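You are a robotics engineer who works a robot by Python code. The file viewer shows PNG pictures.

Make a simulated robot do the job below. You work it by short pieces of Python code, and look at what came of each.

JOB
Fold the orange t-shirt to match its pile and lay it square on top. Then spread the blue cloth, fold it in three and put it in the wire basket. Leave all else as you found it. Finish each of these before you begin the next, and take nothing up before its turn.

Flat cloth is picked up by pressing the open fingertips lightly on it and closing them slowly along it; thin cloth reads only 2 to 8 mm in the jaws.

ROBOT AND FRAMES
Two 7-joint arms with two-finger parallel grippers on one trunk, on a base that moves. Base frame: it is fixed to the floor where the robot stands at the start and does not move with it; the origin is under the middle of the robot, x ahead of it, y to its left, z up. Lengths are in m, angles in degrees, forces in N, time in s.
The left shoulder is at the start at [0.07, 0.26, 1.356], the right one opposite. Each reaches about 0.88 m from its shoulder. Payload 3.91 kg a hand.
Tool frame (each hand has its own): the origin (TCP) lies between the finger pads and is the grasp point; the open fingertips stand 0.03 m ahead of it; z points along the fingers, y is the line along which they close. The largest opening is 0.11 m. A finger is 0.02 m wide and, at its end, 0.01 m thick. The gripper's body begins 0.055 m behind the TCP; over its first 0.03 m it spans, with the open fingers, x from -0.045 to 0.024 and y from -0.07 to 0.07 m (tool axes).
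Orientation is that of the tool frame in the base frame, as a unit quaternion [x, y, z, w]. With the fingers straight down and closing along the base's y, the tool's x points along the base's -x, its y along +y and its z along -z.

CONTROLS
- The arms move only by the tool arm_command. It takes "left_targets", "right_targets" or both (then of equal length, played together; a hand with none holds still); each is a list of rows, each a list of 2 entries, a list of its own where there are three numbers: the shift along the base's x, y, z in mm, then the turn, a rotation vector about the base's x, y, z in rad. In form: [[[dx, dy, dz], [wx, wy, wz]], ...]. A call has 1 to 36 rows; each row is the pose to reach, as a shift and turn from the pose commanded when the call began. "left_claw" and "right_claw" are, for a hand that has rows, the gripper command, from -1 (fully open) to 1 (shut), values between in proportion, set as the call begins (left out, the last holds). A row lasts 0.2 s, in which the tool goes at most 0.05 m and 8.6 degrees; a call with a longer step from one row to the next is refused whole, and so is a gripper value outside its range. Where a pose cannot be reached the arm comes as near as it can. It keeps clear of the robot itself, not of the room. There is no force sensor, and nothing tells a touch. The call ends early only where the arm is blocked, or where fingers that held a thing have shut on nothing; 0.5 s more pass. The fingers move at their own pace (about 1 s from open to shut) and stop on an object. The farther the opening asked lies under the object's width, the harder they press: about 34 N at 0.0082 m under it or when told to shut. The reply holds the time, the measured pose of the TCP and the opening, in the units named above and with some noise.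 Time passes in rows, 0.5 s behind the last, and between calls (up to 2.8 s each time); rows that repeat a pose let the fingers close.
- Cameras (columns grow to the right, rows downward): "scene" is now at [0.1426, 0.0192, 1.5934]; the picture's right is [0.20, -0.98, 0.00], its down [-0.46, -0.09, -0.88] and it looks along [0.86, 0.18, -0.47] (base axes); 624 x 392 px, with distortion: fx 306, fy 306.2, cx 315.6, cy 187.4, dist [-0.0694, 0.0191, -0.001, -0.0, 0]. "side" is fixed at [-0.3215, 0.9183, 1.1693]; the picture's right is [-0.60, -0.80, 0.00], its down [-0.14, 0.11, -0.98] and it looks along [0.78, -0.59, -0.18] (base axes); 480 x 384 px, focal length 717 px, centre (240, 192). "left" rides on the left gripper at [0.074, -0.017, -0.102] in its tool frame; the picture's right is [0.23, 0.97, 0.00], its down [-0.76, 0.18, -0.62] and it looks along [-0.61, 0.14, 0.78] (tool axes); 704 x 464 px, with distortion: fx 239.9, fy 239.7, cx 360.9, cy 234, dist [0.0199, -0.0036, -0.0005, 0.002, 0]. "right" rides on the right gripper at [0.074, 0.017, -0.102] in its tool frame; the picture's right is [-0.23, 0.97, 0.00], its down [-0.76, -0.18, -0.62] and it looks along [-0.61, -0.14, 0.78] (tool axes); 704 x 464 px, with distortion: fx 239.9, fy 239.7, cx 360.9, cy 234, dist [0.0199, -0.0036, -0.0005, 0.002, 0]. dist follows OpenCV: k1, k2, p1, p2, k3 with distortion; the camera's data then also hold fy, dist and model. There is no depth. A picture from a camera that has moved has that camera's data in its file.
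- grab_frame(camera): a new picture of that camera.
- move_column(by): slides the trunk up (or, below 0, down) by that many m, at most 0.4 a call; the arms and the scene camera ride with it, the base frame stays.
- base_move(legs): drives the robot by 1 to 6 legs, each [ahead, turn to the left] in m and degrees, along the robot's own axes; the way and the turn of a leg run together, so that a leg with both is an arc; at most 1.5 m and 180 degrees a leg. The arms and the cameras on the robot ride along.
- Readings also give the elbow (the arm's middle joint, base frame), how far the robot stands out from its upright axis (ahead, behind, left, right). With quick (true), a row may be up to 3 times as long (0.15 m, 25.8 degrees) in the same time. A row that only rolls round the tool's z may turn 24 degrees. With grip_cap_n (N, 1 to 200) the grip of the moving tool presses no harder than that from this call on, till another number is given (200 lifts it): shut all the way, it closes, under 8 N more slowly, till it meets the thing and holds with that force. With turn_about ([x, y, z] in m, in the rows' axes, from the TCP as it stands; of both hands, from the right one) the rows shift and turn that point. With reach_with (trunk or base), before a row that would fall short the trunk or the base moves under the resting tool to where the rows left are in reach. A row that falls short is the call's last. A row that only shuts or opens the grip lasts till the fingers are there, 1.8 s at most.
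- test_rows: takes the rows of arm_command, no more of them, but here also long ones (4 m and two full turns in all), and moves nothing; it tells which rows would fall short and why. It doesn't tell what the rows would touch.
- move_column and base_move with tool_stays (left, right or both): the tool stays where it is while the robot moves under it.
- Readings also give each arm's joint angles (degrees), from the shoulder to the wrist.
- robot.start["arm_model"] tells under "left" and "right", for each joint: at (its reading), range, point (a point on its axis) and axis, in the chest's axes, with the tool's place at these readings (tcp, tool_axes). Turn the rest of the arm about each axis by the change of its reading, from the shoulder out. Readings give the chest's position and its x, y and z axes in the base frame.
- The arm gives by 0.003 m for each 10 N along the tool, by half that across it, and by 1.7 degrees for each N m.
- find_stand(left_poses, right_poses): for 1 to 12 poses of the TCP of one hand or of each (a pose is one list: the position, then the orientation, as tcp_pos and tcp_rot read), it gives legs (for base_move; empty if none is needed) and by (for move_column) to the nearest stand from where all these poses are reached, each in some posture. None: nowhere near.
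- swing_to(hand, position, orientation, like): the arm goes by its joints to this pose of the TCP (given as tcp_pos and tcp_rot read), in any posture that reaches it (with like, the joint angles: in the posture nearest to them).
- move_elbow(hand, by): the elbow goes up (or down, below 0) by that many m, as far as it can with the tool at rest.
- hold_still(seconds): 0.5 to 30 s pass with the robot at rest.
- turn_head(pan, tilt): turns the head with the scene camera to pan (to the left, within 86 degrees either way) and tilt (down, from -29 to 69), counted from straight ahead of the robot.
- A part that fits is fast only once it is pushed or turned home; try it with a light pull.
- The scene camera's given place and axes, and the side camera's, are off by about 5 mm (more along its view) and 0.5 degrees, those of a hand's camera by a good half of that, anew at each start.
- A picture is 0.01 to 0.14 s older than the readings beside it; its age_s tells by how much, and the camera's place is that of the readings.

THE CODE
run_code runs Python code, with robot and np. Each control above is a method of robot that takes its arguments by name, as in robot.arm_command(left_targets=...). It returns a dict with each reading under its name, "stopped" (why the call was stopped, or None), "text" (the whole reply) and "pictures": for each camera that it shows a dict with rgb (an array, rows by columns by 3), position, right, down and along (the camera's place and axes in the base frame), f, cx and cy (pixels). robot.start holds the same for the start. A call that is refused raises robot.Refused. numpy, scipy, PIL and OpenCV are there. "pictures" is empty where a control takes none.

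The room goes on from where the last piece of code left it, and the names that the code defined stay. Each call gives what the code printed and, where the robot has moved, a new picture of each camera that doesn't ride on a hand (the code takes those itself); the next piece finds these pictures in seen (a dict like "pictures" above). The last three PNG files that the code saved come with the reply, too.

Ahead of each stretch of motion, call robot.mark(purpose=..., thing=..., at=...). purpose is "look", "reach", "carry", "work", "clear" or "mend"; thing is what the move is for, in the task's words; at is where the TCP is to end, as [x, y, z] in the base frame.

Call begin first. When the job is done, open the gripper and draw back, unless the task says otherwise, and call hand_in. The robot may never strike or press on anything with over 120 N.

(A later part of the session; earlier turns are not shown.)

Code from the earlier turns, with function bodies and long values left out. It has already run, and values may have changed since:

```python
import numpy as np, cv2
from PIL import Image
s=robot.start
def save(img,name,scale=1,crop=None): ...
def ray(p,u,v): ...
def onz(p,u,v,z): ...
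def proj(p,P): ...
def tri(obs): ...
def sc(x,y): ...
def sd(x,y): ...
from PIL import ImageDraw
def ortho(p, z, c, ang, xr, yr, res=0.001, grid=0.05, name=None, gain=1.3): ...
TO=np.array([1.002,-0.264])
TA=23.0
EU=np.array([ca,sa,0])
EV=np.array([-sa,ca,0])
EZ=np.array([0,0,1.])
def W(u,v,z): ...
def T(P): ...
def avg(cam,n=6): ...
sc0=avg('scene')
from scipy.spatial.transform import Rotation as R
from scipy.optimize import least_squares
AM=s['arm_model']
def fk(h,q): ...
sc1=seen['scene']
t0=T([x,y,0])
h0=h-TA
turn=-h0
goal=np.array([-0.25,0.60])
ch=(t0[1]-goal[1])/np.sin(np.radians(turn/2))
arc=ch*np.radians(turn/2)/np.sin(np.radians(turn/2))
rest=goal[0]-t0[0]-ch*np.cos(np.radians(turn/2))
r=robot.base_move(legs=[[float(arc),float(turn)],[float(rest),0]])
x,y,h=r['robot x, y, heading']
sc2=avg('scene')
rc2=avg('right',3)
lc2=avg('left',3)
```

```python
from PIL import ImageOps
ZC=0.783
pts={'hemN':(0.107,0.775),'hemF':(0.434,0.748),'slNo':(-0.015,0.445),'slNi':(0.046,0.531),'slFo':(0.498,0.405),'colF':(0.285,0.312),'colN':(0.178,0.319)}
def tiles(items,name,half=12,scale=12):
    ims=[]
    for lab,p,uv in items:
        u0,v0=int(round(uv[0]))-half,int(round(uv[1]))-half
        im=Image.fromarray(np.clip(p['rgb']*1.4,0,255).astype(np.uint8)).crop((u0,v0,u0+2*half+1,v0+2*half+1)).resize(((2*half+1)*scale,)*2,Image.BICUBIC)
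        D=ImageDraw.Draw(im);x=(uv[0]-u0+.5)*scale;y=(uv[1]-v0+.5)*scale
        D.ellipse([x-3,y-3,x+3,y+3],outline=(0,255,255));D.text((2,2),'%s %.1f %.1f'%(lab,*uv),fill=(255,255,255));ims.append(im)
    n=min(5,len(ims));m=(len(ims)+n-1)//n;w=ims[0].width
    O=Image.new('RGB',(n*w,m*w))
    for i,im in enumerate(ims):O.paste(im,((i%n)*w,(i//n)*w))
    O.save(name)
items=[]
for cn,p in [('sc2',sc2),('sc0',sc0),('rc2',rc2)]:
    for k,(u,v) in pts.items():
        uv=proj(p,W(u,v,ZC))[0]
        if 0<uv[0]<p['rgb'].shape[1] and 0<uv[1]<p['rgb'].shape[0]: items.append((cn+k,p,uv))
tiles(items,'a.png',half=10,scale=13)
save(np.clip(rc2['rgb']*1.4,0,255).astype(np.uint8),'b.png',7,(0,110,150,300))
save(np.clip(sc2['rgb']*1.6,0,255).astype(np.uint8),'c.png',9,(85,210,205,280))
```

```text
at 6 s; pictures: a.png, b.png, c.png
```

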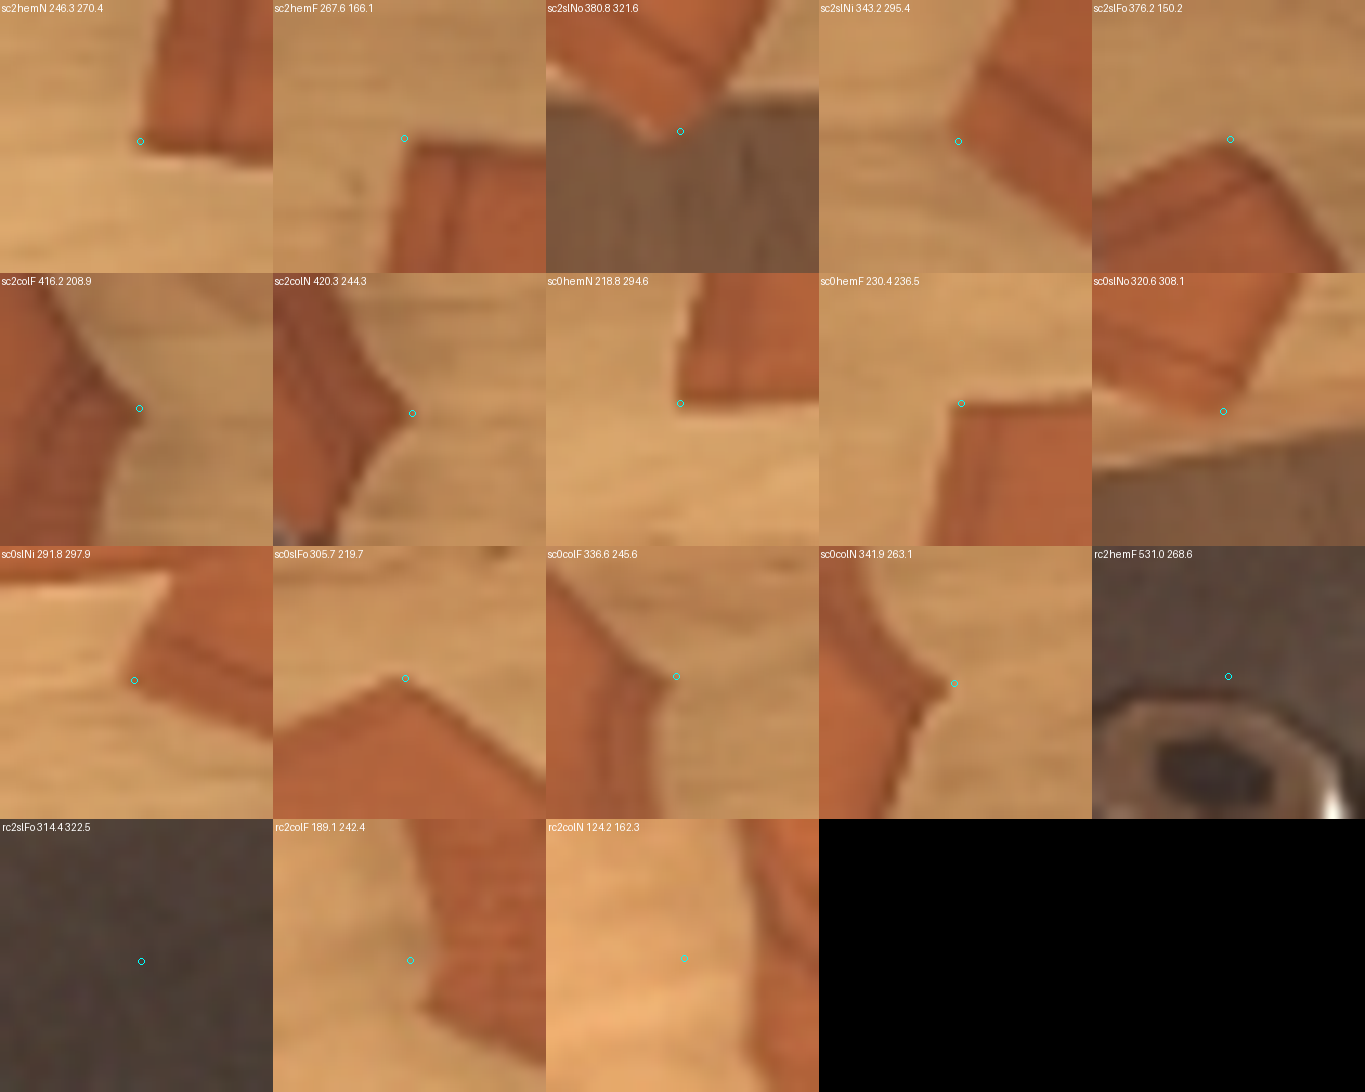

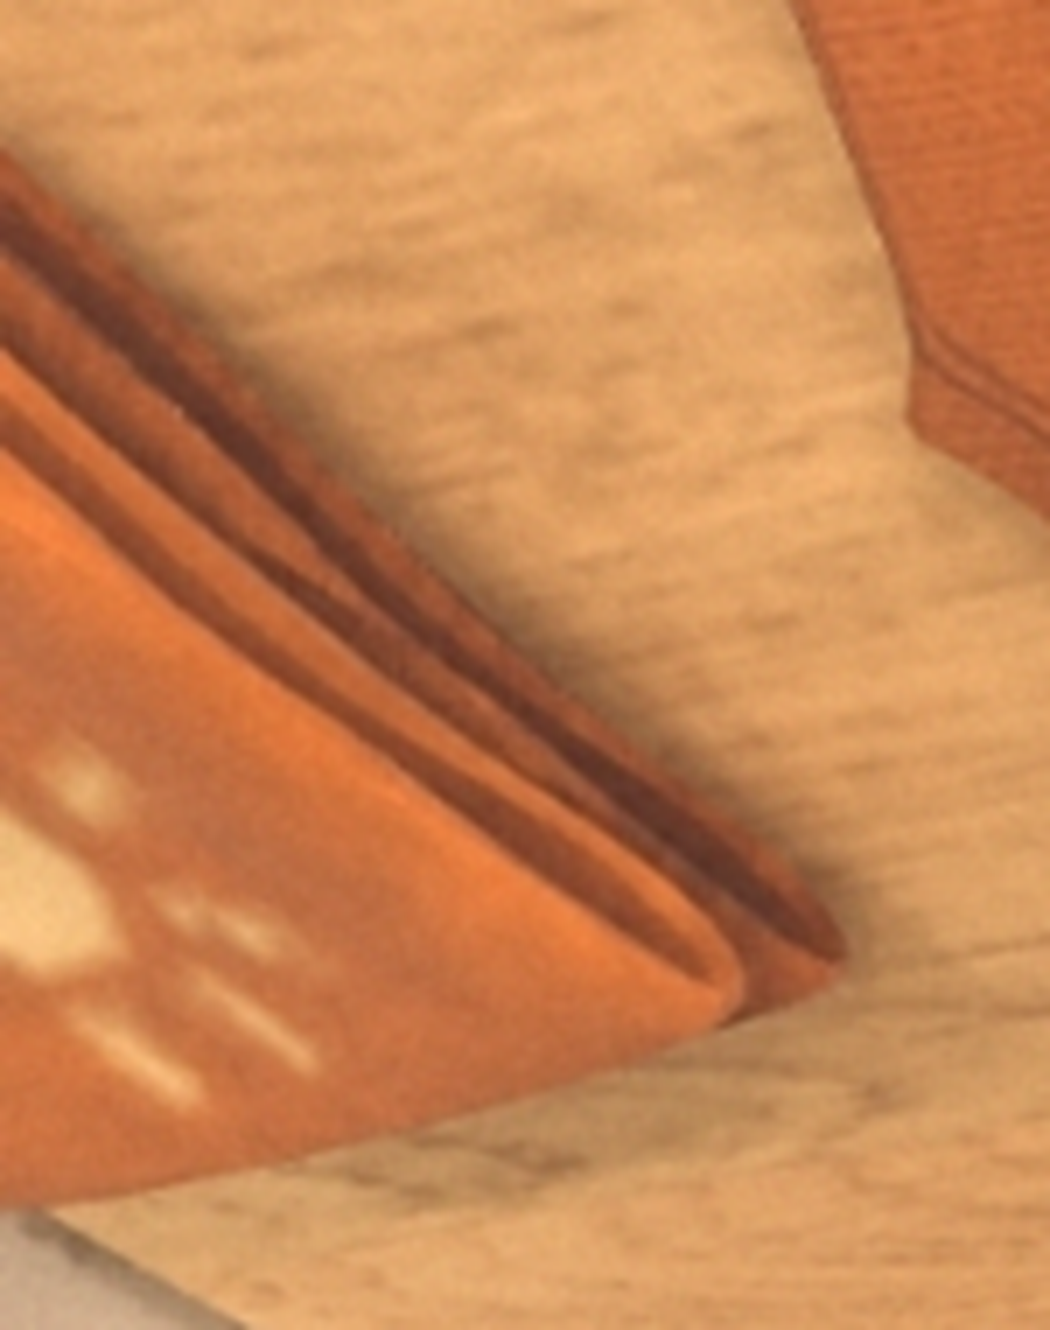

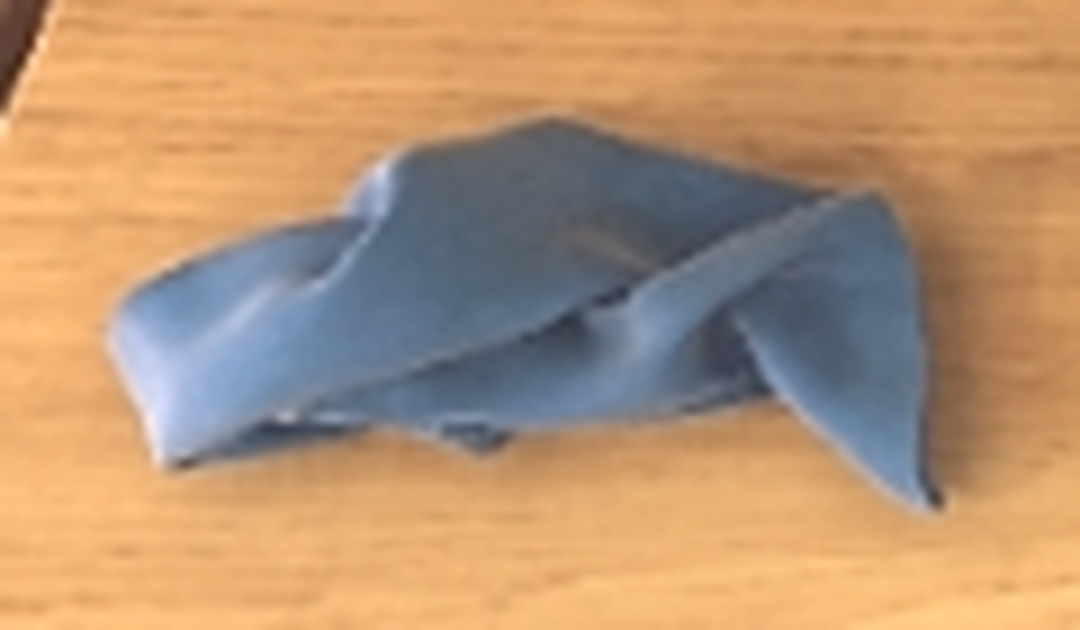

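```python
def tool(r,h): return np.array(r[h+'_tcp_pos']),R.from_quat(r[h+'_tcp_rot'])
items=[]
for h,p in [('right',rc2),('left',lc2)]:
    P,Q=tool(r,h)
    for sy in(-1,1):
        im=Image.fromarray(np.clip(p['rgb']*1.5,0,255).astype(np.uint8))
        c=proj(p,P+Q.apply([0,sy*0.058,0.025]))[0];u0,v0=int(c[0])-30,int(c[1])-30;k=10
        im=im.crop((u0,v0,u0+60,v0+60)).resize((600,600),Image.BICUBIC);D=ImageDraw.Draw(im)
        f=lambda X:tuple((proj(p,P+Q.apply(X))[0]-[u0,v0]+.5)*k)
        D.line([f([0.01,sy*.055,0]),f([0.01,sy*.055,.03]),f([-0.01,sy*.055,.03]),f([-0.01,sy*.055,0])],fill=(0,255,255))
        D.line([f([0.01,sy*.055,.03]),f([0.01,sy*.065,.03]),f([0.01,sy*.065,0])],fill=(255,255,0))
        items.append(im)
O=Image.new('RGB',(1200,1200))
for i,im in enumerate(items):O.paste(im,((i%2)*600,(i//2)*600))
O.save('a.png')
RT=R.from_euler('z',TA,degrees=True)
RD=R.from_quat([0,1,0,0])
def ori(yaw=0,tilt=0,tdir=0):
    # yaw about z from 'camera toward robot' in table axes; tilt: fingers lean toward table direction tdir (deg, 0=+u, 90=+v)
    d=np.array([np.cos(np.radians(tdir)),np.sin(np.radians(tdir)),0]);ax=np.cross(-EZ,d)
    return RT*R.from_rotvec(ax*np.radians(tilt))*R.from_euler('z',yaw,degrees=True)*RD
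def chest(r): return np.array(r['chest position']),np.array(r['chest axes']).T
def ik(h,P,Q,cp,cR,q0,w=0.002):
    lo,hi=np.array(AM[h]['range']).T
    Pl=cR.T@(P-cp);Rl=cR.T@Q.as_matrix();q0=np.clip(np.array(q0,float),lo+.01,hi-.01)
    def f(q):
        p,M,_=fk(h,q);return np.r_[(p-Pl)*10,R.from_matrix(M@Rl.T).as_rotvec()*2,w*np.radians(q-q0)*10]
    o=least_squares(f,q0,bounds=(lo,hi));e=f(o.x)
    return o.x,np.linalg.norm(e[:3])*100,np.degrees(np.linalg.norm(e[3:6])/2),(cR@fk(h,o.x)[2].T).T+cp
# shirt frame
SO=np.array([0.271,0.7615]);sang=np.radians(-4.7)
SW=np.array([np.cos(sang),np.sin(sang)]);SL=np.array([-np.sin(sang),np.cos(sang)])
def SH(w,l,z): q=SO+w*SW+l*SL;return W(q[0],q[1],z)
def toSH(P): t=T(P);d=t[:2]-SO;return np.array([d@SW,d@SL,t[2]])
for k,(u,v) in pts.items():print(k,toSH(W(u,v,0)).round(3))
SA=-4.7
cp,cR=chest(r)
for zc in (1.356,1.26,1.2,1.14):
  print('chest z',zc)
  for h,l,poses in [('right',-0.32,[(-0.22,0),(0.03,-25),(0.22,0),(-0.03,35)]),('left',-0.02,[(-0.14,0),(-0.05,-35),(0.14,0),(0.05,35)])]:
    for yaw in (90,-90):
        q=r[h+'_joint angles'];out=[]
        for w,t in poses:
            Q=ori(yaw+SA,t,SA);P=SH(w,l,0.783)-Q.apply([0,0,.03])
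            q,ep,er,J=ik(h,P,Q,np.r_[cp[:2],zc],cR,q);out.append((q.round().astype(int).tolist(),round(ep),round(er)))
        print(h,yaw,out)
```

```text
hemN [-0.165  0.     0.   ]
hemF [ 0.164 -0.     0.   ]
slNo [-0.259 -0.339  0.   ]
slNi [-0.205 -0.248  0.   ]
slFo [ 0.255 -0.337  0.   ]
colF [ 0.051 -0.447  0.   ]
colN [-0.056 -0.449  0.   ]
chest z 1.356
right 90 [([-15, 6, -26, 115, -8, -99, -50], 0, 0), ([36, -8, 0, 42, -8, -103, -71], 0, 0), ([55, -6, -4, 10, 0, -60, -77], 27, 6), ([-5, 3, -33, 99, 43, -57, -95], 0, 0)]
right -90 [([-3, 18, -55, 114, 44, -101, 108], 0, 0), ([37, -8, -7, 41, 18, -103, 88], 0, 0), ([55, -6, -4, 10, 0, -60, 102], 27, 6), ([-5, 2, -33, 99, 43, -57, 85], 0, 0)]
left 90 [([-3, -3, -11, 103, -19, -101, 115], 0, 0), ([34, -9, -2, 42, -12, -112, 106], 0, 0), ([54, -10, -8, 11, 0, -65, 98], 2, 0), ([7, 1, -23, 85, 14, -58, 95], 0, 0)]
left -90 [([71, 16, -127, 101, -51, -25, 77], 0, 0), ([66, -10, -147, 29, -63, 53, 43], 8, 3), ([67, -10, -147, 16, -41, 35, 52], 11, 3), ([76, 6, -147, 85, -20, -43, 71], 0, 0)]
chest z 1.26
right 90 [([-11, 9, -33, 131, 3, -115, -54], 4, 2), ([36, -9, -2, 56, 0, -115, -77], 31, 2), ([63, -7, -3, 12, 0, -74, -77], 1, 0), ([25, 32, -72, 118, 8, -87, -19], 0, 0)]
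right -90 [([-11, 10, -34, 131, 4, -115, 126], 4, 2), ([36, -9, -2, 56, 0, -115, 103], 31, 2), ([63, -7, -3, 12, 0, -74, 102], 1, 0), ([25, 32, -72, 118, 8, -87, 161], 0, 0)]
left 90 [([-1, 1, -19, 118, 0, -115, 104], 6, 3), ([56, -5, 22, 2, -81, -115, 172], 16, 1), ([55, -3, -12, 30, -57, -80, 151], 0, 0), ([23, 20, -41, 100, -35, -74, 164], 0, 0)]
left -90 [([80, 19, -119, 116, -64, -22, 89], 0, 0), ([84, -4, -147, 57, -55, 54, 59], 0, 0), ([84, -6, -147, 41, -42, 34, 60], 0, 0), ([90, 7, -145, 101, -30, -44, 82], 0, 0)]
chest z 1.2
right 90 [([55, 22, -129, 144, 84, -115, -37], 8, 5), ([64, -15, -23, 2, 84, -115, -154], 26, 2), ([66, -12, 2, 16, 41, -80, -116], 0, 0), ([25, 30, -67, 126, 14, -97, -30], 0, 0)]
right -90 [([55, 22, -129, 144, 84, -115, 143], 8, 5), ([64, -15, -23, 2, 84, -115, 26], 26, 2), ([66, -12, 2, 16, 41, -80, 64], 0, 0), ([25, 30, -66, 126, 14, -97, 150], 0, 0)]
left 90 [([-2, 1, -20, 127, 1, -115, 104], 24, 11), ([60, -18, -25, 2, 70, -115, 33], 58, 1), ([56, -15, -15, 34, 73, -95, 34], 0, 0), ([24, 6, -47, 103, 84, -87, 49], 0, 0)]
left -90 [([86, 20, -115, 124, -70, -17, 96], 0, 0), ([90, 0, -138, 65, -65, 50, 56], 0, 0), ([91, -2, -138, 50, -50, 30, 57], 0, 0), ([95, 12, -137, 108, -41, -43, 85], 0, 0)]
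chest z 1.14
right 90 [([57, 21, -127, 144, 84, -115, -37], 54, 9), ([36, -10, -3, 73, 0, -115, -76], 94, 19), ([57, -6, -4, 46, -1, -103, -77], 0, 0), ([10, 12, -30, 133, -17, -108, -37], 0, 0)]
right -90 [([57, 21, -127, 144, 84, -115, 143], 54, 9), ([36, -10, -3, 73, 0, -115, 104], 94, 19), ([57, -6, -4, 46, -1, -103, 103], 0, 0), ([10, 12, -30, 133, -17, -108, 143], 0, 0)]
left 90 [([60, 30, -117, 144, 84, -115, 121], 26, 17), ([26, -10, -9, 84, 0, -115, 98], 114, 31), ([47, -9, -8, 66, 0, -113, 98], 0, 0), ([18, 4, -23, 116, -2, -97, 112], 0, 0)]
left -90 [([94, 21, -111, 130, -72, -10, 102], 0, 0), ([96, 2, -133, 71, -70, 50, 57], 0, 0), ([98, 0, -134, 56, -55, 30, 57], 0, 0), ([101, 13, -132, 114, -49, -40, 90], 0, 0)]
at 6 s; pictures: a.png
```

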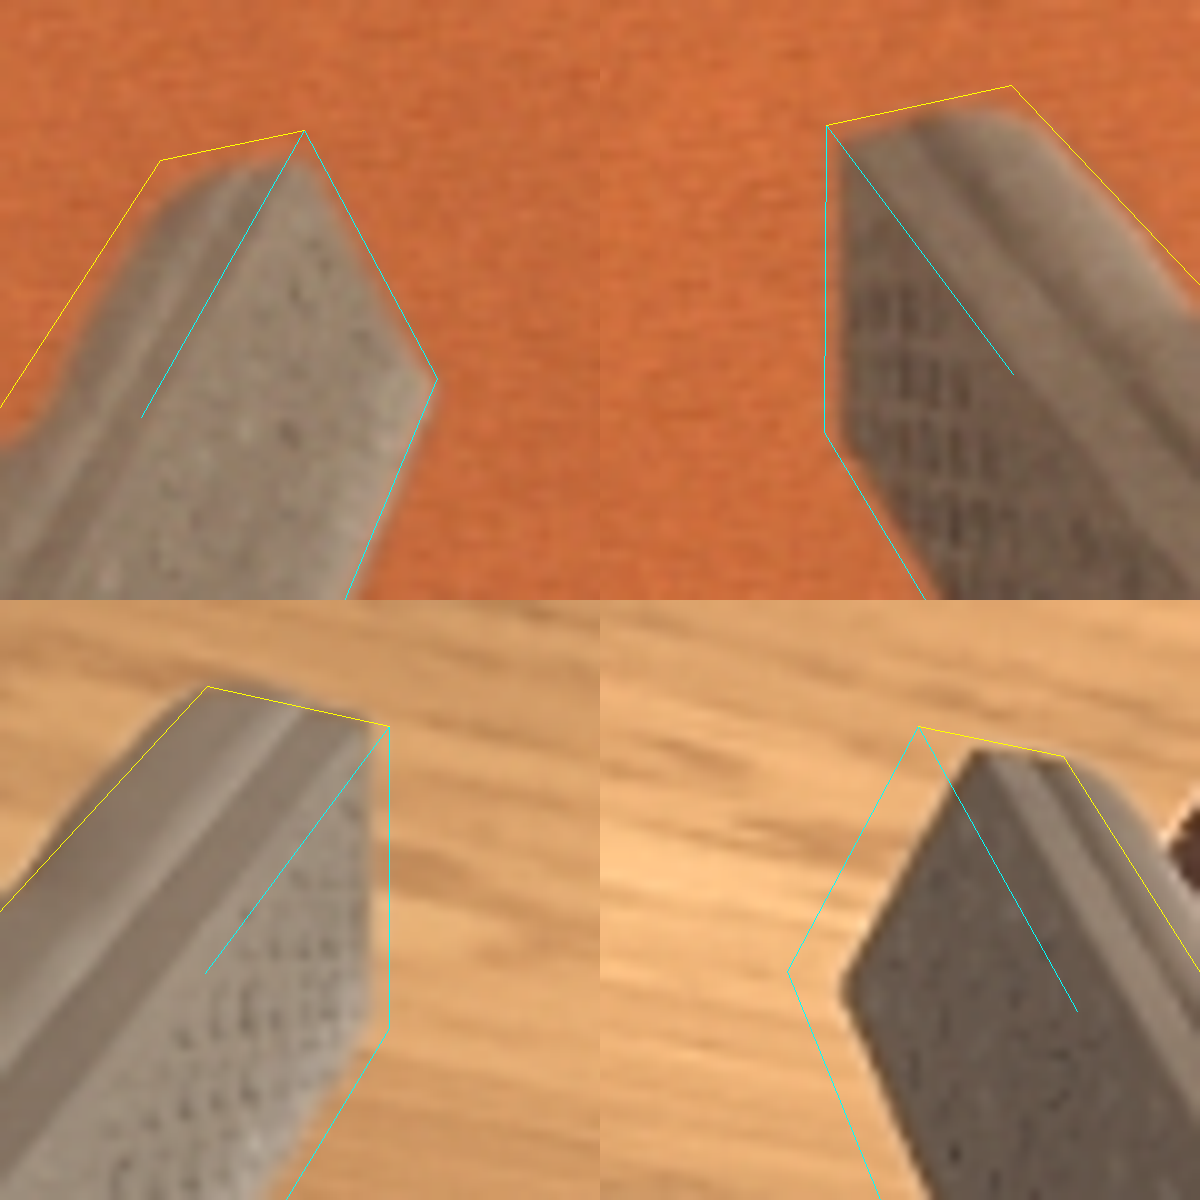

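```python
from scipy.spatial.transform import Slerp
from scipy.interpolate import CubicSpline, PchipInterpolator
CMD={}
def sync(rr,hs=('left','right')):
    for h in hs: CMD[h]=tool(rr,h)
sync(r)
def tip(P,Q): return (np.array(P)-Q.apply([0,0,0.03]),Q)
def tipof(ps): return ps[0]+ps[1].apply([0,0,0.03])
def sm(t): return t*t*(3-2*t)
def path(wps,n=None,v=0.04,w=7.5,ease=True):
    # smooth path of the fingertip point through poses wps (first = start); returns n poses without the start
    P=np.array([tipof(a) for a in wps]);Qs=R.concatenate([a[1] for a in wps])
    d=np.array([max(np.linalg.norm(P[i+1]-P[i])/v,np.degrees((Qs[i+1]*Qs[i].inv()).magnitude())/w,1e-3) for i in range(len(P)-1)])
    t=np.r_[0,np.cumsum(d)];f=PchipInterpolator(t,P) if len(P)>2 else (lambda x:P[0]+np.outer(x/t[-1],P[1]-P[0]));sl=Slerp(t,Qs)
    fixed=n is not None
    n=n or max(1,int(np.ceil(t[-1]*(1.15 if ease else 1))))
    while True:
        x=np.arange(1,n+1)/n
        if ease: x=0.65*x+0.35*sm(x)
        x=np.clip(x*t[-1],0,t[-1]);out=[tip(p,sl(xx)) for p,xx in zip(f(x),x)]
        al=[wps[0]]+out
        ok=all(np.linalg.norm(al[i+1][0]-al[i][0])<0.049 and np.degrees((al[i+1][1]*al[i][1].inv()).magnitude())<8.4 for i in range(n))
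        if ok or fixed: return out
        n+=1
def both(lw,rw,n=None,**k):
    n=n or max(len(path(lw,**k)),len(path(rw,**k)))
    return path(lw,n,**k),path(rw,n,**k)
def rows(h,ps):
    P0,Q0=CMD[h];return [[((P-P0)*1000).tolist(),(Q*Q0.inv()).as_rotvec().tolist()] for P,Q in ps]
def claw(g): return float(np.clip(1-2*g/0.11,-1,1))
def mk(L,Rr):
    a={};n=max(len(L or []),len(Rr or []))
    if L: a['left_targets']=rows('left',L+[L[-1]]*(n-len(L)))
    if Rr: a['right_targets']=rows('right',Rr+[Rr[-1]]*(n-len(Rr)))
    return a
def test(L=None,Rr=None):
    o=robot.test_rows(**mk(L,Rr));print(o['text']);return o
def rep(rr):
    for h in('left','right'):
        ps=tool(rr,h);e=(ps[0]-CMD[h][0])*1000
        print(h,'tipT',T(tipof(ps)).round(4),'err mm',np.array([e@EU,e@EV,e[2]]).round(1),'deg',round(np.degrees((ps[1]*CMD[h][1].inv()).magnitude()),1),'grip',rr[h+'_grip_width'],'q',rr[h+'_joint angles'],'elbT',T(rr[h+'_elbow']).round(2))
    print('t',rr['time_s'],'chest z',rr['chest position'][2],'stopped',rr['stopped'])
def go(L=None,Rr=None,lg=None,rg=None,quiet=False,**k):
    global r
    a=mk(L,Rr)
    if lg is not None:a['left_claw']=claw(lg)
    if rg is not None:a['right_claw']=claw(rg)
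    r=robot.arm_command(**a,**k)
    if L:CMD['left']=L[-1]
    if Rr:CMD['right']=Rr[-1]
    if r['stopped']: print(r['text']); sync(r)
    if not quiet: rep(r)
    return r
def mark(p,t,ps): robot.mark(purpose=p,thing=t,at=[float(x) for x in ps[0]])
def shp(w,l,z,yaw,tilt=0): return tip(SH(w,l,z),ori(yaw+SA,tilt,SA))
G=0.036
LH=shp(-0.141,-0.02,0.825,-90);RH=shp(-0.219,-0.32,0.825,90)
L,Rr=both([CMD['left'],LH],[CMD['right'],shp(-0.16,-0.28,0.87,60),RH]);print(len(L))
test(L[2::3]+[L[-1],shp(-0.141,-0.02,0.783,-90),shp(-0.1,-0.02,0.81,-90,-15),shp(-0.05,-0.02,0.80,-90,-30)],Rr[2::3]+[Rr[-1],shp(-0.219,-0.32,0.783,90),shp(-0.1,-0.32,0.88,90,-12),shp(0.03,-0.32,0.80,90,-25)])
```

```text
15
right hand would fall short: row 1, 2, 3, 4, 5, 6, 7, 8, 9 (row 1: joint 6 at its end (1 is at the shoulder); short by 0.021 m and 8.0 degrees; another posture of the arm reaches the last pose; with reach_with the robot looks for a place from which the rows are in reach)
at 6 s; pictures: scene, side
```

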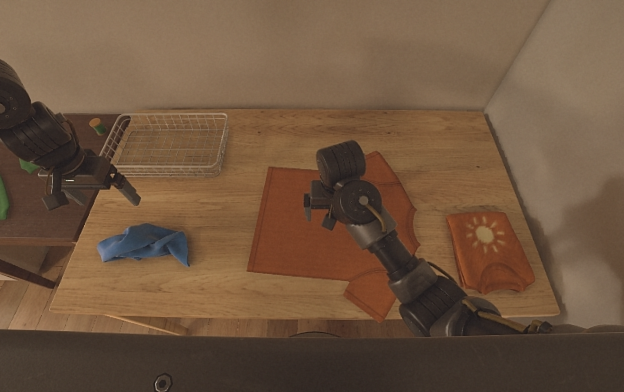

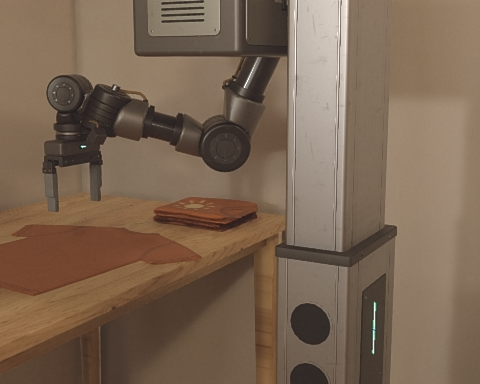

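```python
def t2(L=None,Rr=None):
    o=robot.test_rows(**mk(L,Rr));print(o['text'][:600]);return o
for z,tl in [(0.85,0),(0.85,10),(0.86,20)]:
    Rr=path([CMD['right'],shp(-0.14,-0.26,z,40,tl),RH],15)
    o=t2(None,Rr+[shp(-0.219,-0.32,0.783,90),shp(-0.19,-0.32,0.85,90,0),shp(-0.1,-0.32,0.88,90,-5),shp(-0.02,-0.32,0.85,90,-12),shp(0.03,-0.32,0.80,90,-20)])
print(o.keys())
o=t2(L+[shp(-0.141,-0.02,0.783,-90),shp(-0.1,-0.02,0.81,-90,-15),shp(-0.05,-0.02,0.80,-90,-30)])
```

```text
right hand would fall short: row 2, 3, 4, 5, 6, 7, 8, 9, 10, 11, 12, 13, 14, 15, 16, 17, 18, 19, 20 (row 2: the arm would meet the robot's body; short by 0.016 m and 4.0 degrees; another posture of the arm reaches the last pose; with reach_with the robot looks for a place from which the rows are in reach)
right hand would fall short: row 4, 6, 7, 8, 9, 10, 11, 12, 13, 14, 15, 16, 17, 18, 19, 20 (row 4: the arm would meet the robot's body; short by 0.018 m and 5.0 degrees; another posture of the arm reaches the last pose; with reach_with the robot looks for a place from which the rows are in reach)
right hand would fall short: row 10, 11, 12, 13, 14, 15, 18, 19, 20 (row 10: the arm would meet the robot's body; short by 0.003 m and 2.0 degrees; another posture of the arm reaches the last pose; with reach_with the robot looks for a place from which the rows are in reach)
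dict_keys(['stopped', 'text', 'right hand would fall short', 'pictures'])
every row is in reach
at 6 s; pictures: scene, side
```

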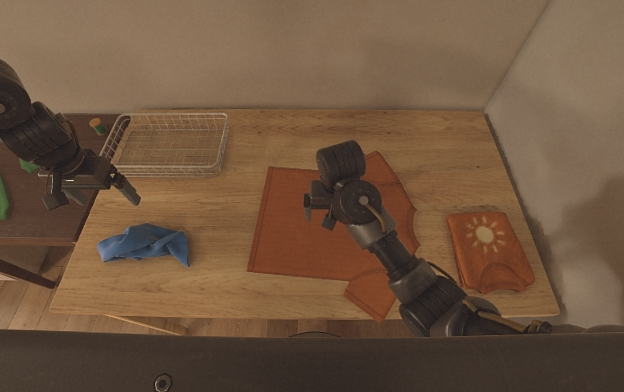

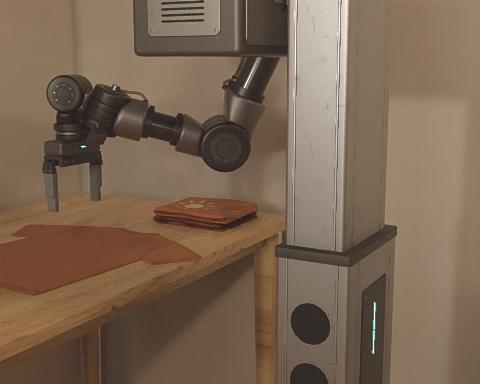

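```python
def family(h,ps,zc=None,n=60,seed=0,rr=None,cpR=None):
    cp,cR=cpR or chest(rr or r)
    if zc: cp=np.r_[cp[:2],zc]
    lo,hi=np.array(AM[h]['range']).T;rng=np.random.default_rng(seed);out=[]
    for i in range(n):
        q,ep,er,J=ik(h,ps[0],ps[1],cp,cR,lo+(hi-lo)*rng.random(7),w=0.0003)
        if ep<1.5 and er<1: out.append((T(J[3]),q))
    out.sort(key=lambda a:a[0][2]);last=None
    for e,q in out:
        if last is None or np.abs(q-last).max()>15: print('  ',e.round(2),q.round().astype(int));last=q
for n_,ps,zc in [('now',CMD['right'],None),('near',shp(-0.219,-0.32,0.783,90),None),('nearend',shp(0.03,-0.32,0.80,90,-25),None),('far',shp(0.219,-0.32,0.783,90),1.22),('farend',shp(-0.03,-0.32,0.80,90,35),1.22)]:
    print(n_);family('right',ps,zc)
```

```text
now
   [-0.06  0.43  1.01] [  14  -13  -19   96  -18 -115   38]
   [-0.03  0.39  1.01] [  19   -4  -38   96   20 -115   19]
   [0.18 0.33 1.21] [ 68   6 -92  87 -84 -22 169]
   [0.2  0.39 1.35] [  93   -5 -137   94  -43    0 -172]
near
   [-0.24  0.31  0.98] [-15   7 -27 115  -6 -99 -51]
   [-0.23  0.28  0.98] [-12  11 -36 115  11 -99 -58]
   [-0.2   0.26  0.99] [  -8   15  -46  115   28 -100  -65]
   [-0.26  0.37  0.99] [ -17   -3  -11  115  -38 -100  -38]
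   [-0.18  0.25  0.99] [  -4   17  -53  114   41 -101  -70]
   [0.08 0.23 1.09] [ 45  21 -96 111 -84 -48  94]
   [0.12 0.25 1.14] [  55   18 -113  112  -71  -43   98]
   [0.16 0.28 1.18] [  65   12 -128  113  -58  -39  103]
   [0.18 0.34 1.23] [  74    2 -145  114  -42  -36  109]
nearend
   [0.07 0.39 1.07] [  35   -8   -1   48   -3 -108  -75]
   [0.13 0.35 1.13] [ 49  -3   3  17 -60 -92 -24]
   [0.15 0.42 1.18] [  57  -14   11    2   59  -77 -132]
   [0.17 0.4  1.2 ] [  69   -7 -147   26  -57   53   53]
far
   [0.16 0.38 1.04] [ 57  -7  -4  32   3 -89 -80]
   [0.18 0.36 1.07] [ 63  -3  -6  20 -32 -81 -48]
   [0.18 0.41 1.11] [  69  -11    6    6   34  -72 -110]
   [0.19 0.37 1.13] [ 71  -4 -12   2 -32 -70 -47]
   [0.19 0.41 1.13] [  71  -11    7    2   32  -70 -108]
farend
   [-0.12  0.35  0.84] [  3  -1 -10 124 -67 -99 -11]
   [-0.11  0.28  0.85] [  6  11 -24 125 -44 -98 -16]
   [-0.09  0.24  0.86] [  9  18 -34 125 -29 -97 -20]
   [-0.07  0.21  0.88] [ 14  24 -46 126 -12 -97 -24]
   [-0.04  0.18  0.9 ] [ 20  28 -58 126   4 -97 -27]
   [0.01 0.16 0.93] [ 31  32 -76 125  24 -97 -32]
   [0.1  0.18 1.  ] [  53   29 -112  125   64  -99  -41]
   [0.2  0.33 1.17] [  85    5 -130  124  -84  -54  136]
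   [0.2  0.4  1.23] [  95   -7 -147  125  -64  -51  139]
at 6 s; pictures: none, as the robot has not moved
```

```python
fold=[shp(-0.219,-0.32,0.783,90),shp(-0.19,-0.32,0.85,90,0),shp(-0.1,-0.32,0.88,90,-5),shp(-0.02,-0.32,0.85,90,-12),shp(0.03,-0.32,0.80,90,-20)]
print(toSH(tipof(CMD['right'])))
for mid in [[shp(-0.07,-0.32,0.85,35,5),shp(-0.17,-0.37,0.835,70,5)],[shp(-0.07,-0.36,0.86,35,10),shp(-0.19,-0.42,0.85,70,10)],[shp(-0.07,-0.30,0.83,35,0)]]:
    Rr=path([CMD['right'],*mid,RH],15)
    o=t2(None,Rr+fold)
```

```text
[-0.04264054 -0.21060286  0.88630006]
right hand would fall short: row 1, 2, 3, 4, 5, 6, 7, 8, 9, 10, 11, 12, 13, 14, 15, 16, 17, 18, 19, 20 (row 1: the arm would meet the robot's body; short by 0.007 m and 2.0 degrees; another posture of the arm reaches the last pose; with reach_with the robot looks for a place from which the rows are in reach)
right hand would fall short: row 1, 2, 3, 4, 5, 6, 7, 8, 9, 10, 11, 12, 13, 14, 15, 16, 17, 18, 19, 20 (row 1: the arm would meet the robot's body; short by 0.006 m and 1.0 degrees; another posture of the arm reaches the last pose; with reach_with the robot looks for a place from which the rows are in reach)
right hand would fall short: row 1, 2, 3, 4, 5, 6, 7, 8, 9, 10, 11, 12, 13, 14, 15, 16, 17, 18, 19, 20 (row 1: the arm would meet the robot's body; short by 0.007 m and 2.0 degrees; another posture of the arm reaches the last pose; with reach_with the robot looks for a place from which the rows are in reach)
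at 6 s; pictures: scene, side
```

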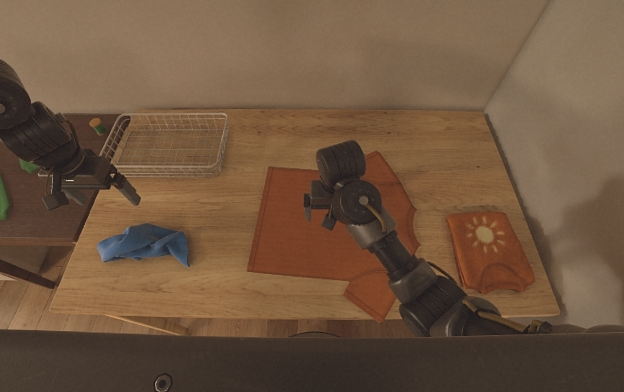

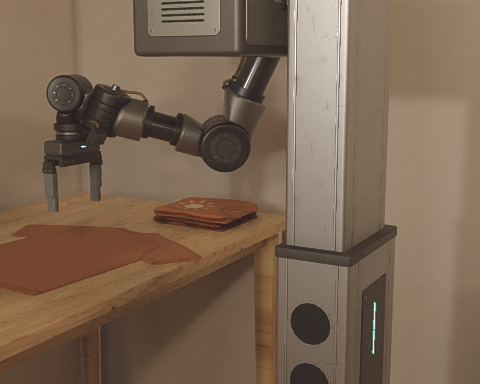

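```python
P0,Q0=CMD['right']
Z=lambda a:R.from_euler('z',a,degrees=True)
for n_,ps in [('same',(P0,Q0)),('down',(P0-0.04*EZ,Q0)),('right',(P0-0.05*EV,Q0)),('back',(P0-0.05*EU,Q0)),('fwd',(P0+0.05*EU,Q0)),('yaw+',(P0,Z(20)*Q0)),('yaw-',(P0,Z(-20)*Q0)),('tilt',(P0,ori(0,15))),('RH',RH),('RH-90',shp(-0.219,-0.32,0.825,-90)),('RH0',shp(-0.219,-0.32,0.825,0))]:
    print(n_,end=': ');t2(None,[ps])
```

```text
same: every row is in reach
down: every row is in reach
right: right hand would fall short: row 1 (row 1: joint 6 at its end (1 is at the shoulder); short by 0.022 m and 0.0 degrees; another posture of the arm reaches the last pose; with reach_with the robot looks for a place from which the rows are in reach)
back: right hand would fall short: row 1 (row 1: joint 6 at its end (1 is at the shoulder); short by 0.034 m and 0.0 degrees; another posture of the arm reaches the last pose; with reach_with the robot looks for a place from which the rows are in reach)
fwd: every row is in reach
yaw+: right hand would fall short: row 1 (row 1: the arm would meet the robot's body; short by 0.0 m and 16.0 degrees; another posture of the arm reaches the last pose; with reach_with the robot looks for a place from which the rows are in reach)
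yaw-: every row is in reach
tilt: every row is in reach
RH: right hand would fall short: row 1 (row 1: the arm would meet the robot's body; short by 0.208 m and 82.0 degrees; another posture of the arm reaches the last pose; with reach_with the robot looks for a place from which the rows are in reach)
RH-90: every row is in reach
RH0: every row is in reach
at 6 s; pictures: scene, side
```

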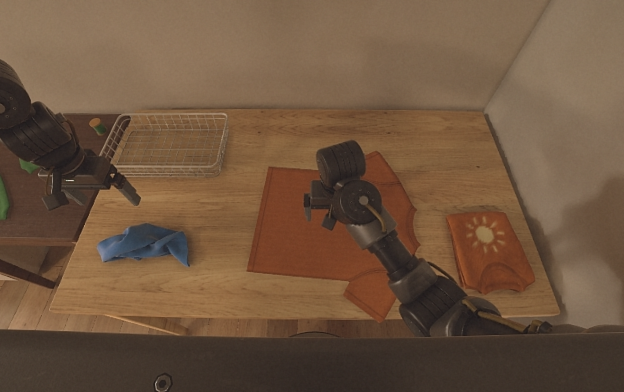

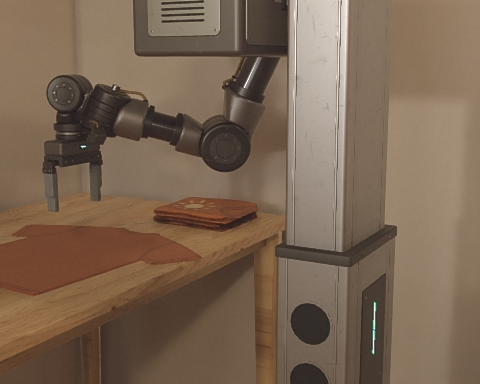

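```python
RH=shp(-0.219,-0.32,0.82,-90);LH=shp(-0.141,-0.02,0.82,-90)
L,Rr=both([CMD['left'],shp(-0.135,0.04,0.88,-70),LH],[CMD['right'],shp(-0.11,-0.255,0.84,-35,5),RH]);print(len(L))
foldR=[shp(-0.219,-0.32,0.783,-90),shp(-0.19,-0.32,0.85,-90,0),shp(-0.1,-0.32,0.885,-90,0),shp(-0.02,-0.32,0.85,-90,-8),shp(0.03,-0.32,0.80,-90,-20)]
foldL=[shp(-0.141,-0.02,0.783,-90),shp(-0.12,-0.02,0.80,-90,-5),shp(-0.1,-0.02,0.815,-90,-15),shp(-0.07,-0.02,0.81,-90,-25),shp(-0.05,-0.02,0.80,-90,-30)]
o=t2(L+foldL,Rr+foldR)
if 'every row' in o['text']:
    mark('reach','orange t-shirt',RH)
    go(L,Rr,lg=G,rg=G)
    lc=avg('left',2);rc=avg('right',2)
    save(lc['rgb'],'a.png',1.5);save(rc['rgb'],'b.png',1.5)
```

```text
15
right hand would fall short: row 18, 19, 20 (row 18: joint 6 at its end (1 is at the shoulder); short by 0.062 m and 0.0 degrees; another posture of the arm reaches the last pose; with reach_with the robot looks for a place from which the rows are in reach)
at 6 s; pictures: scene, side
```

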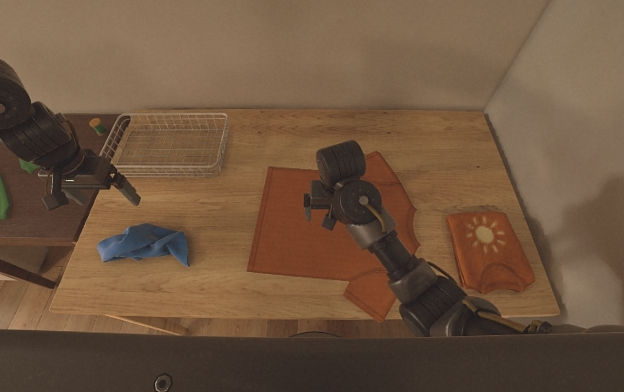

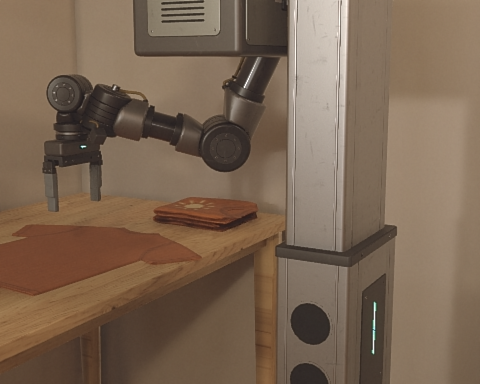

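```python
for t1,tt,t3,t4 in [(8,10,0,-15),(12,15,3,-15),(12,15,3,-10),(15,20,8,-10)]:
    foldR=[shp(-0.219,-0.32,0.783,-90),shp(-0.19,-0.32,0.845,-90,t1),shp(-0.1,-0.32,0.88,-90,tt),shp(-0.02,-0.32,0.85,-90,t3),shp(0.03,-0.32,0.80,-90,t4)]
    o=t2(L+foldL,Rr+foldR)
```

```text
every row is in reach
every row is in reach
every row is in reach
every row is in reach
at 6 s; pictures: scene, side
```

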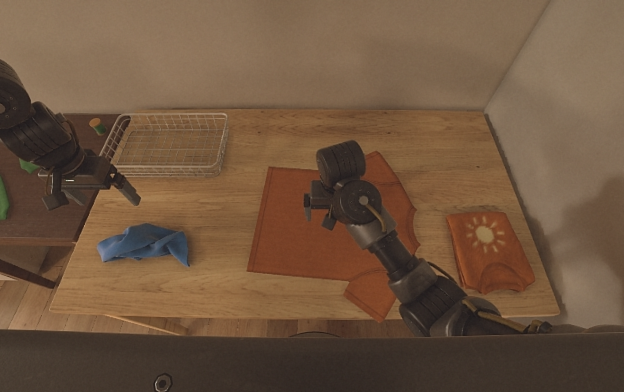

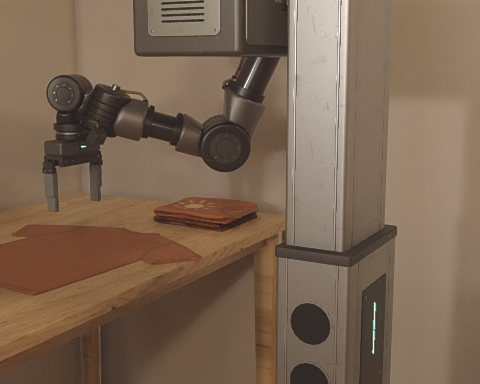

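```python
mark('reach','orange t-shirt',RH)
go(L,Rr,lg=G,rg=G)
lc3=avg('left',2);rc3=avg('right',2);r3=r
save(lc3['rgb'],'a.png',1.5);save(rc3['rgb'],'b.png',1.5)
A=ortho(lc3,0.783,SO,TA+SA,(-0.3,0.0),(-0.15,0.1),0.0004,0.02,gain=1.1)
B=ortho(rc3,0.783,SO,TA+SA,(-0.3,0.0),(-0.45,-0.2),0.0004,0.02,gain=1.3)
def hcat(ims,name):
    O=Image.new('RGB',(sum(i.width for i in ims),max(i.height for i in ims)));x=0
    for i in ims:O.paste(i,(x,0));x+=i.width
    O.save(name)
hcat([A,B],'c.png')
```

```text
left tipT [0.1296 0.7527 0.82  ] err mm [ 0.6 -0.6  0. ] deg 0.4 grip 0.0362 q [72.7, 18.6, -121.0, 106.9, -59.0, -26.1, 80.9] elbT [0.17 0.95 1.23]
right tipT [0.0269 0.4601 0.8194] err mm [ 0.5 -0.5 -0.6] deg 0.2 grip 0.036 q [0.4, 20.7, -58.4, 121.1, 40.6, -107.3, 115.7] elbT [-0.15  0.23  0.99]
t 9.3 chest z 1.3562 stopped None
at 9 s; pictures: scene, side, a.png, b.png, c.png
```

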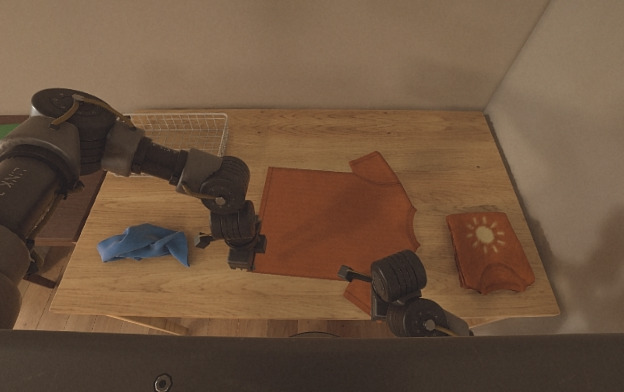

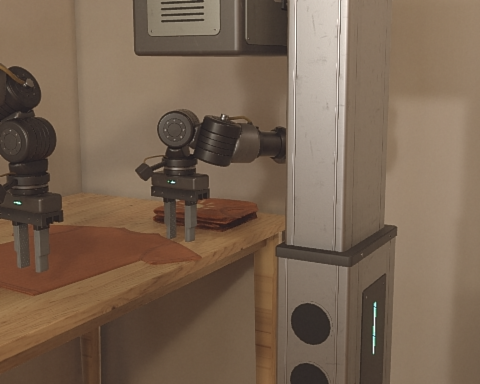

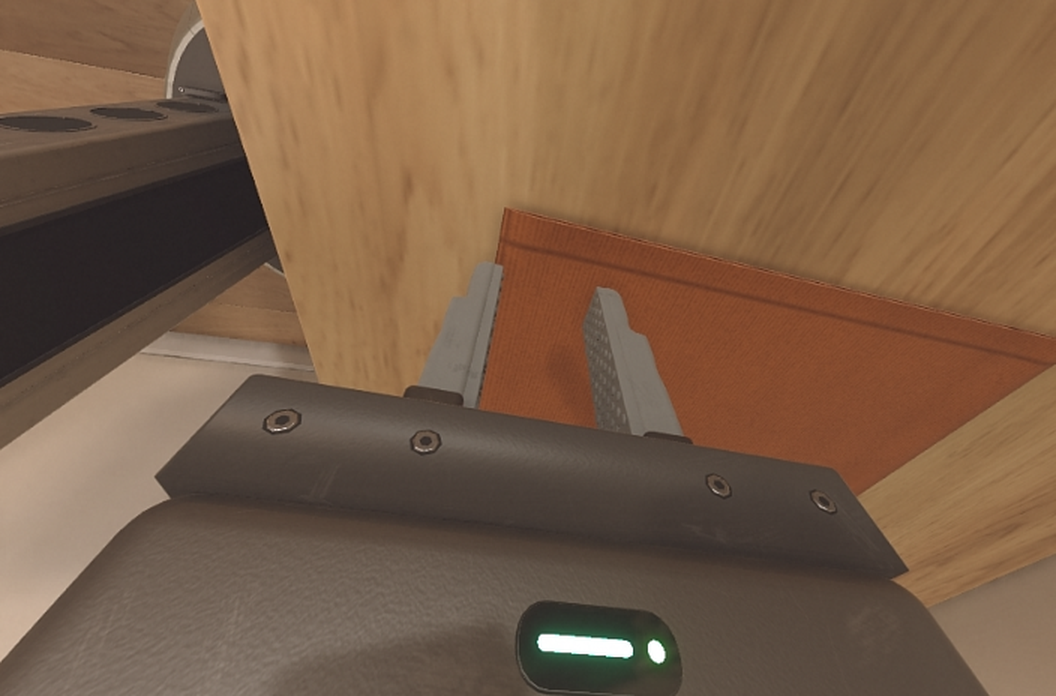

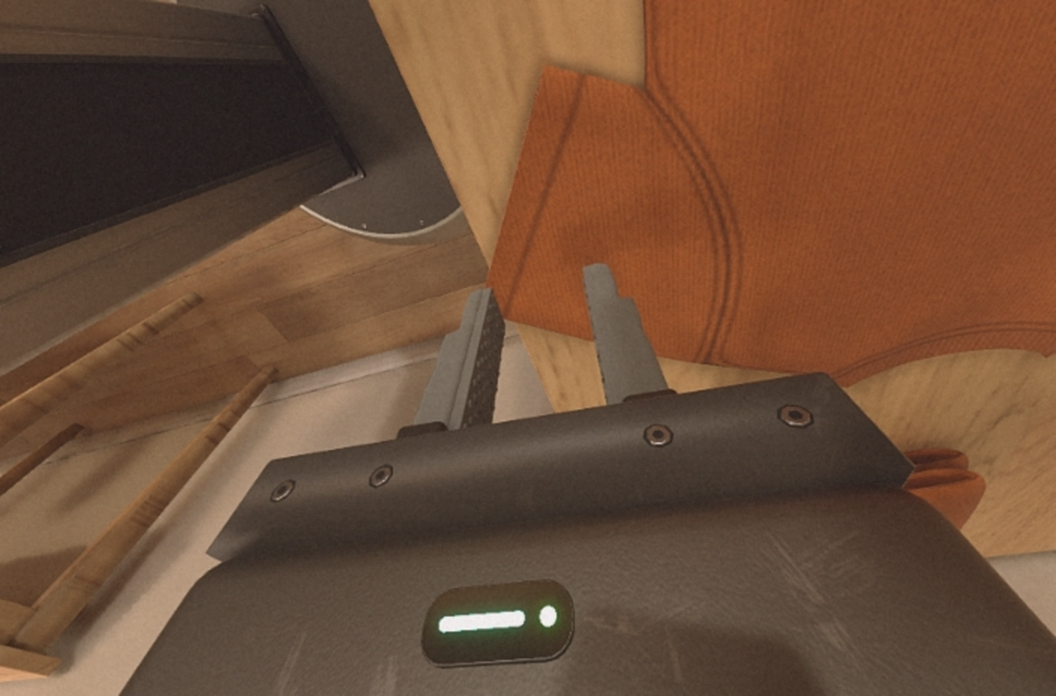

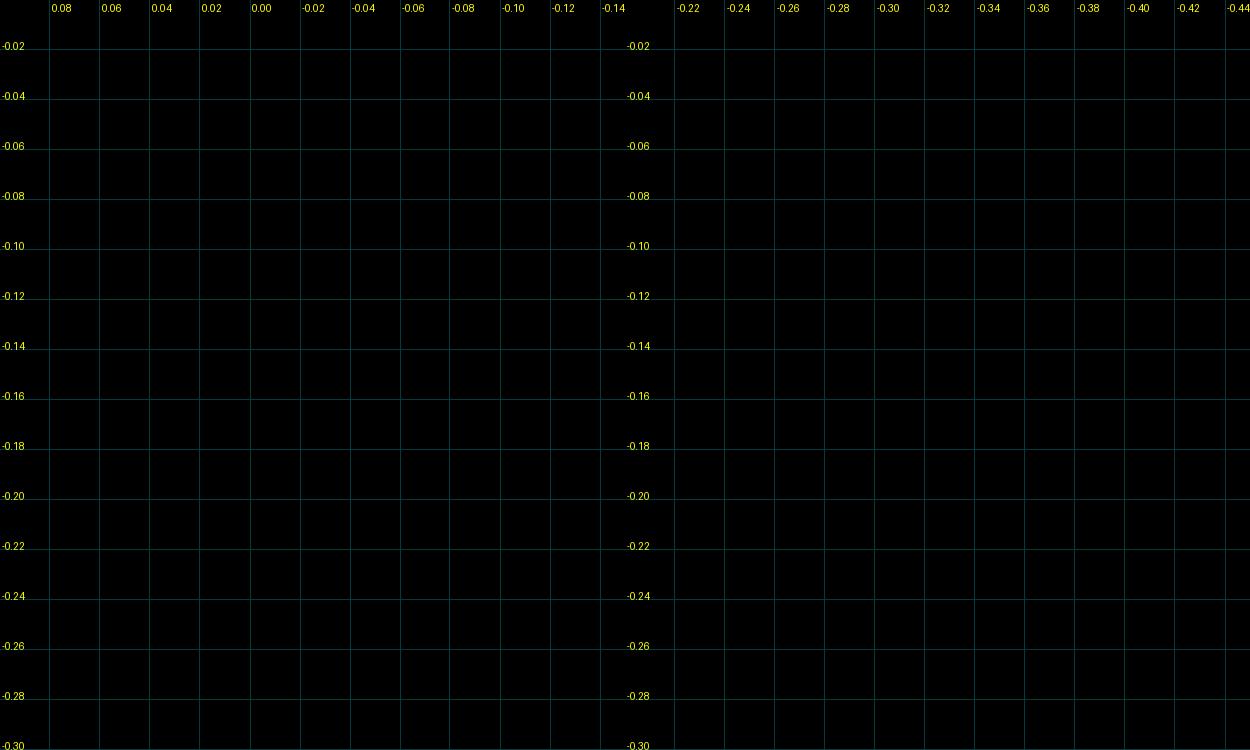

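```python
SOW=SH(0,0,0)[:2]
def osh(p,wr,lr,res=0.0004,z=0.783,grid=0.02,gain=1.2,name=None): return ortho(p,z,SOW,TA+SA,wr,lr,res,grid,name,gain)
sc3=avg('scene')
hcat([osh(lc3,(-0.3,0.0),(-0.15,0.1),gain=1.1),osh(rc3,(-0.3,0.0),(-0.47,-0.2))],'a.png')
osh(sc3,(-0.3,0.3),(-0.75,0.1),0.0007,grid=0.05,name='b.png')
f=lambda x,y:((x+.5)/1.5-.5,(y+.5)/1.5-.5)
X,e=tri([(lc3,*f(505,207)),(sc2,246.0,271.2)]);print('hem',toSH(X),e)
X,e=tri([(rc3,*f(544,65)),(sc2,342.3,294.8)]);print('slNi',toSH(X),e)
X,e=tri([(rc3,*f(846,387)),(rc2,130.2,170.5)]);print('colN',toSH(X),e)
```

```text
hem [-1.64614807e-01 -1.36250345e-04  7.81710374e-01] [array([-2.1, -2. ]), array([ 0.5, -0.7])]
slNi [-0.20054059 -0.24716886  0.7673214 ] [array([ 0. , -0.7]), array([0.1, 0. ])]
colN [-0.04671695 -0.45275082  0.77970227] [array([ 0. , -0.1]), array([-0.1,  0. ])]
at 9 s; pictures: a.png, b.png
```

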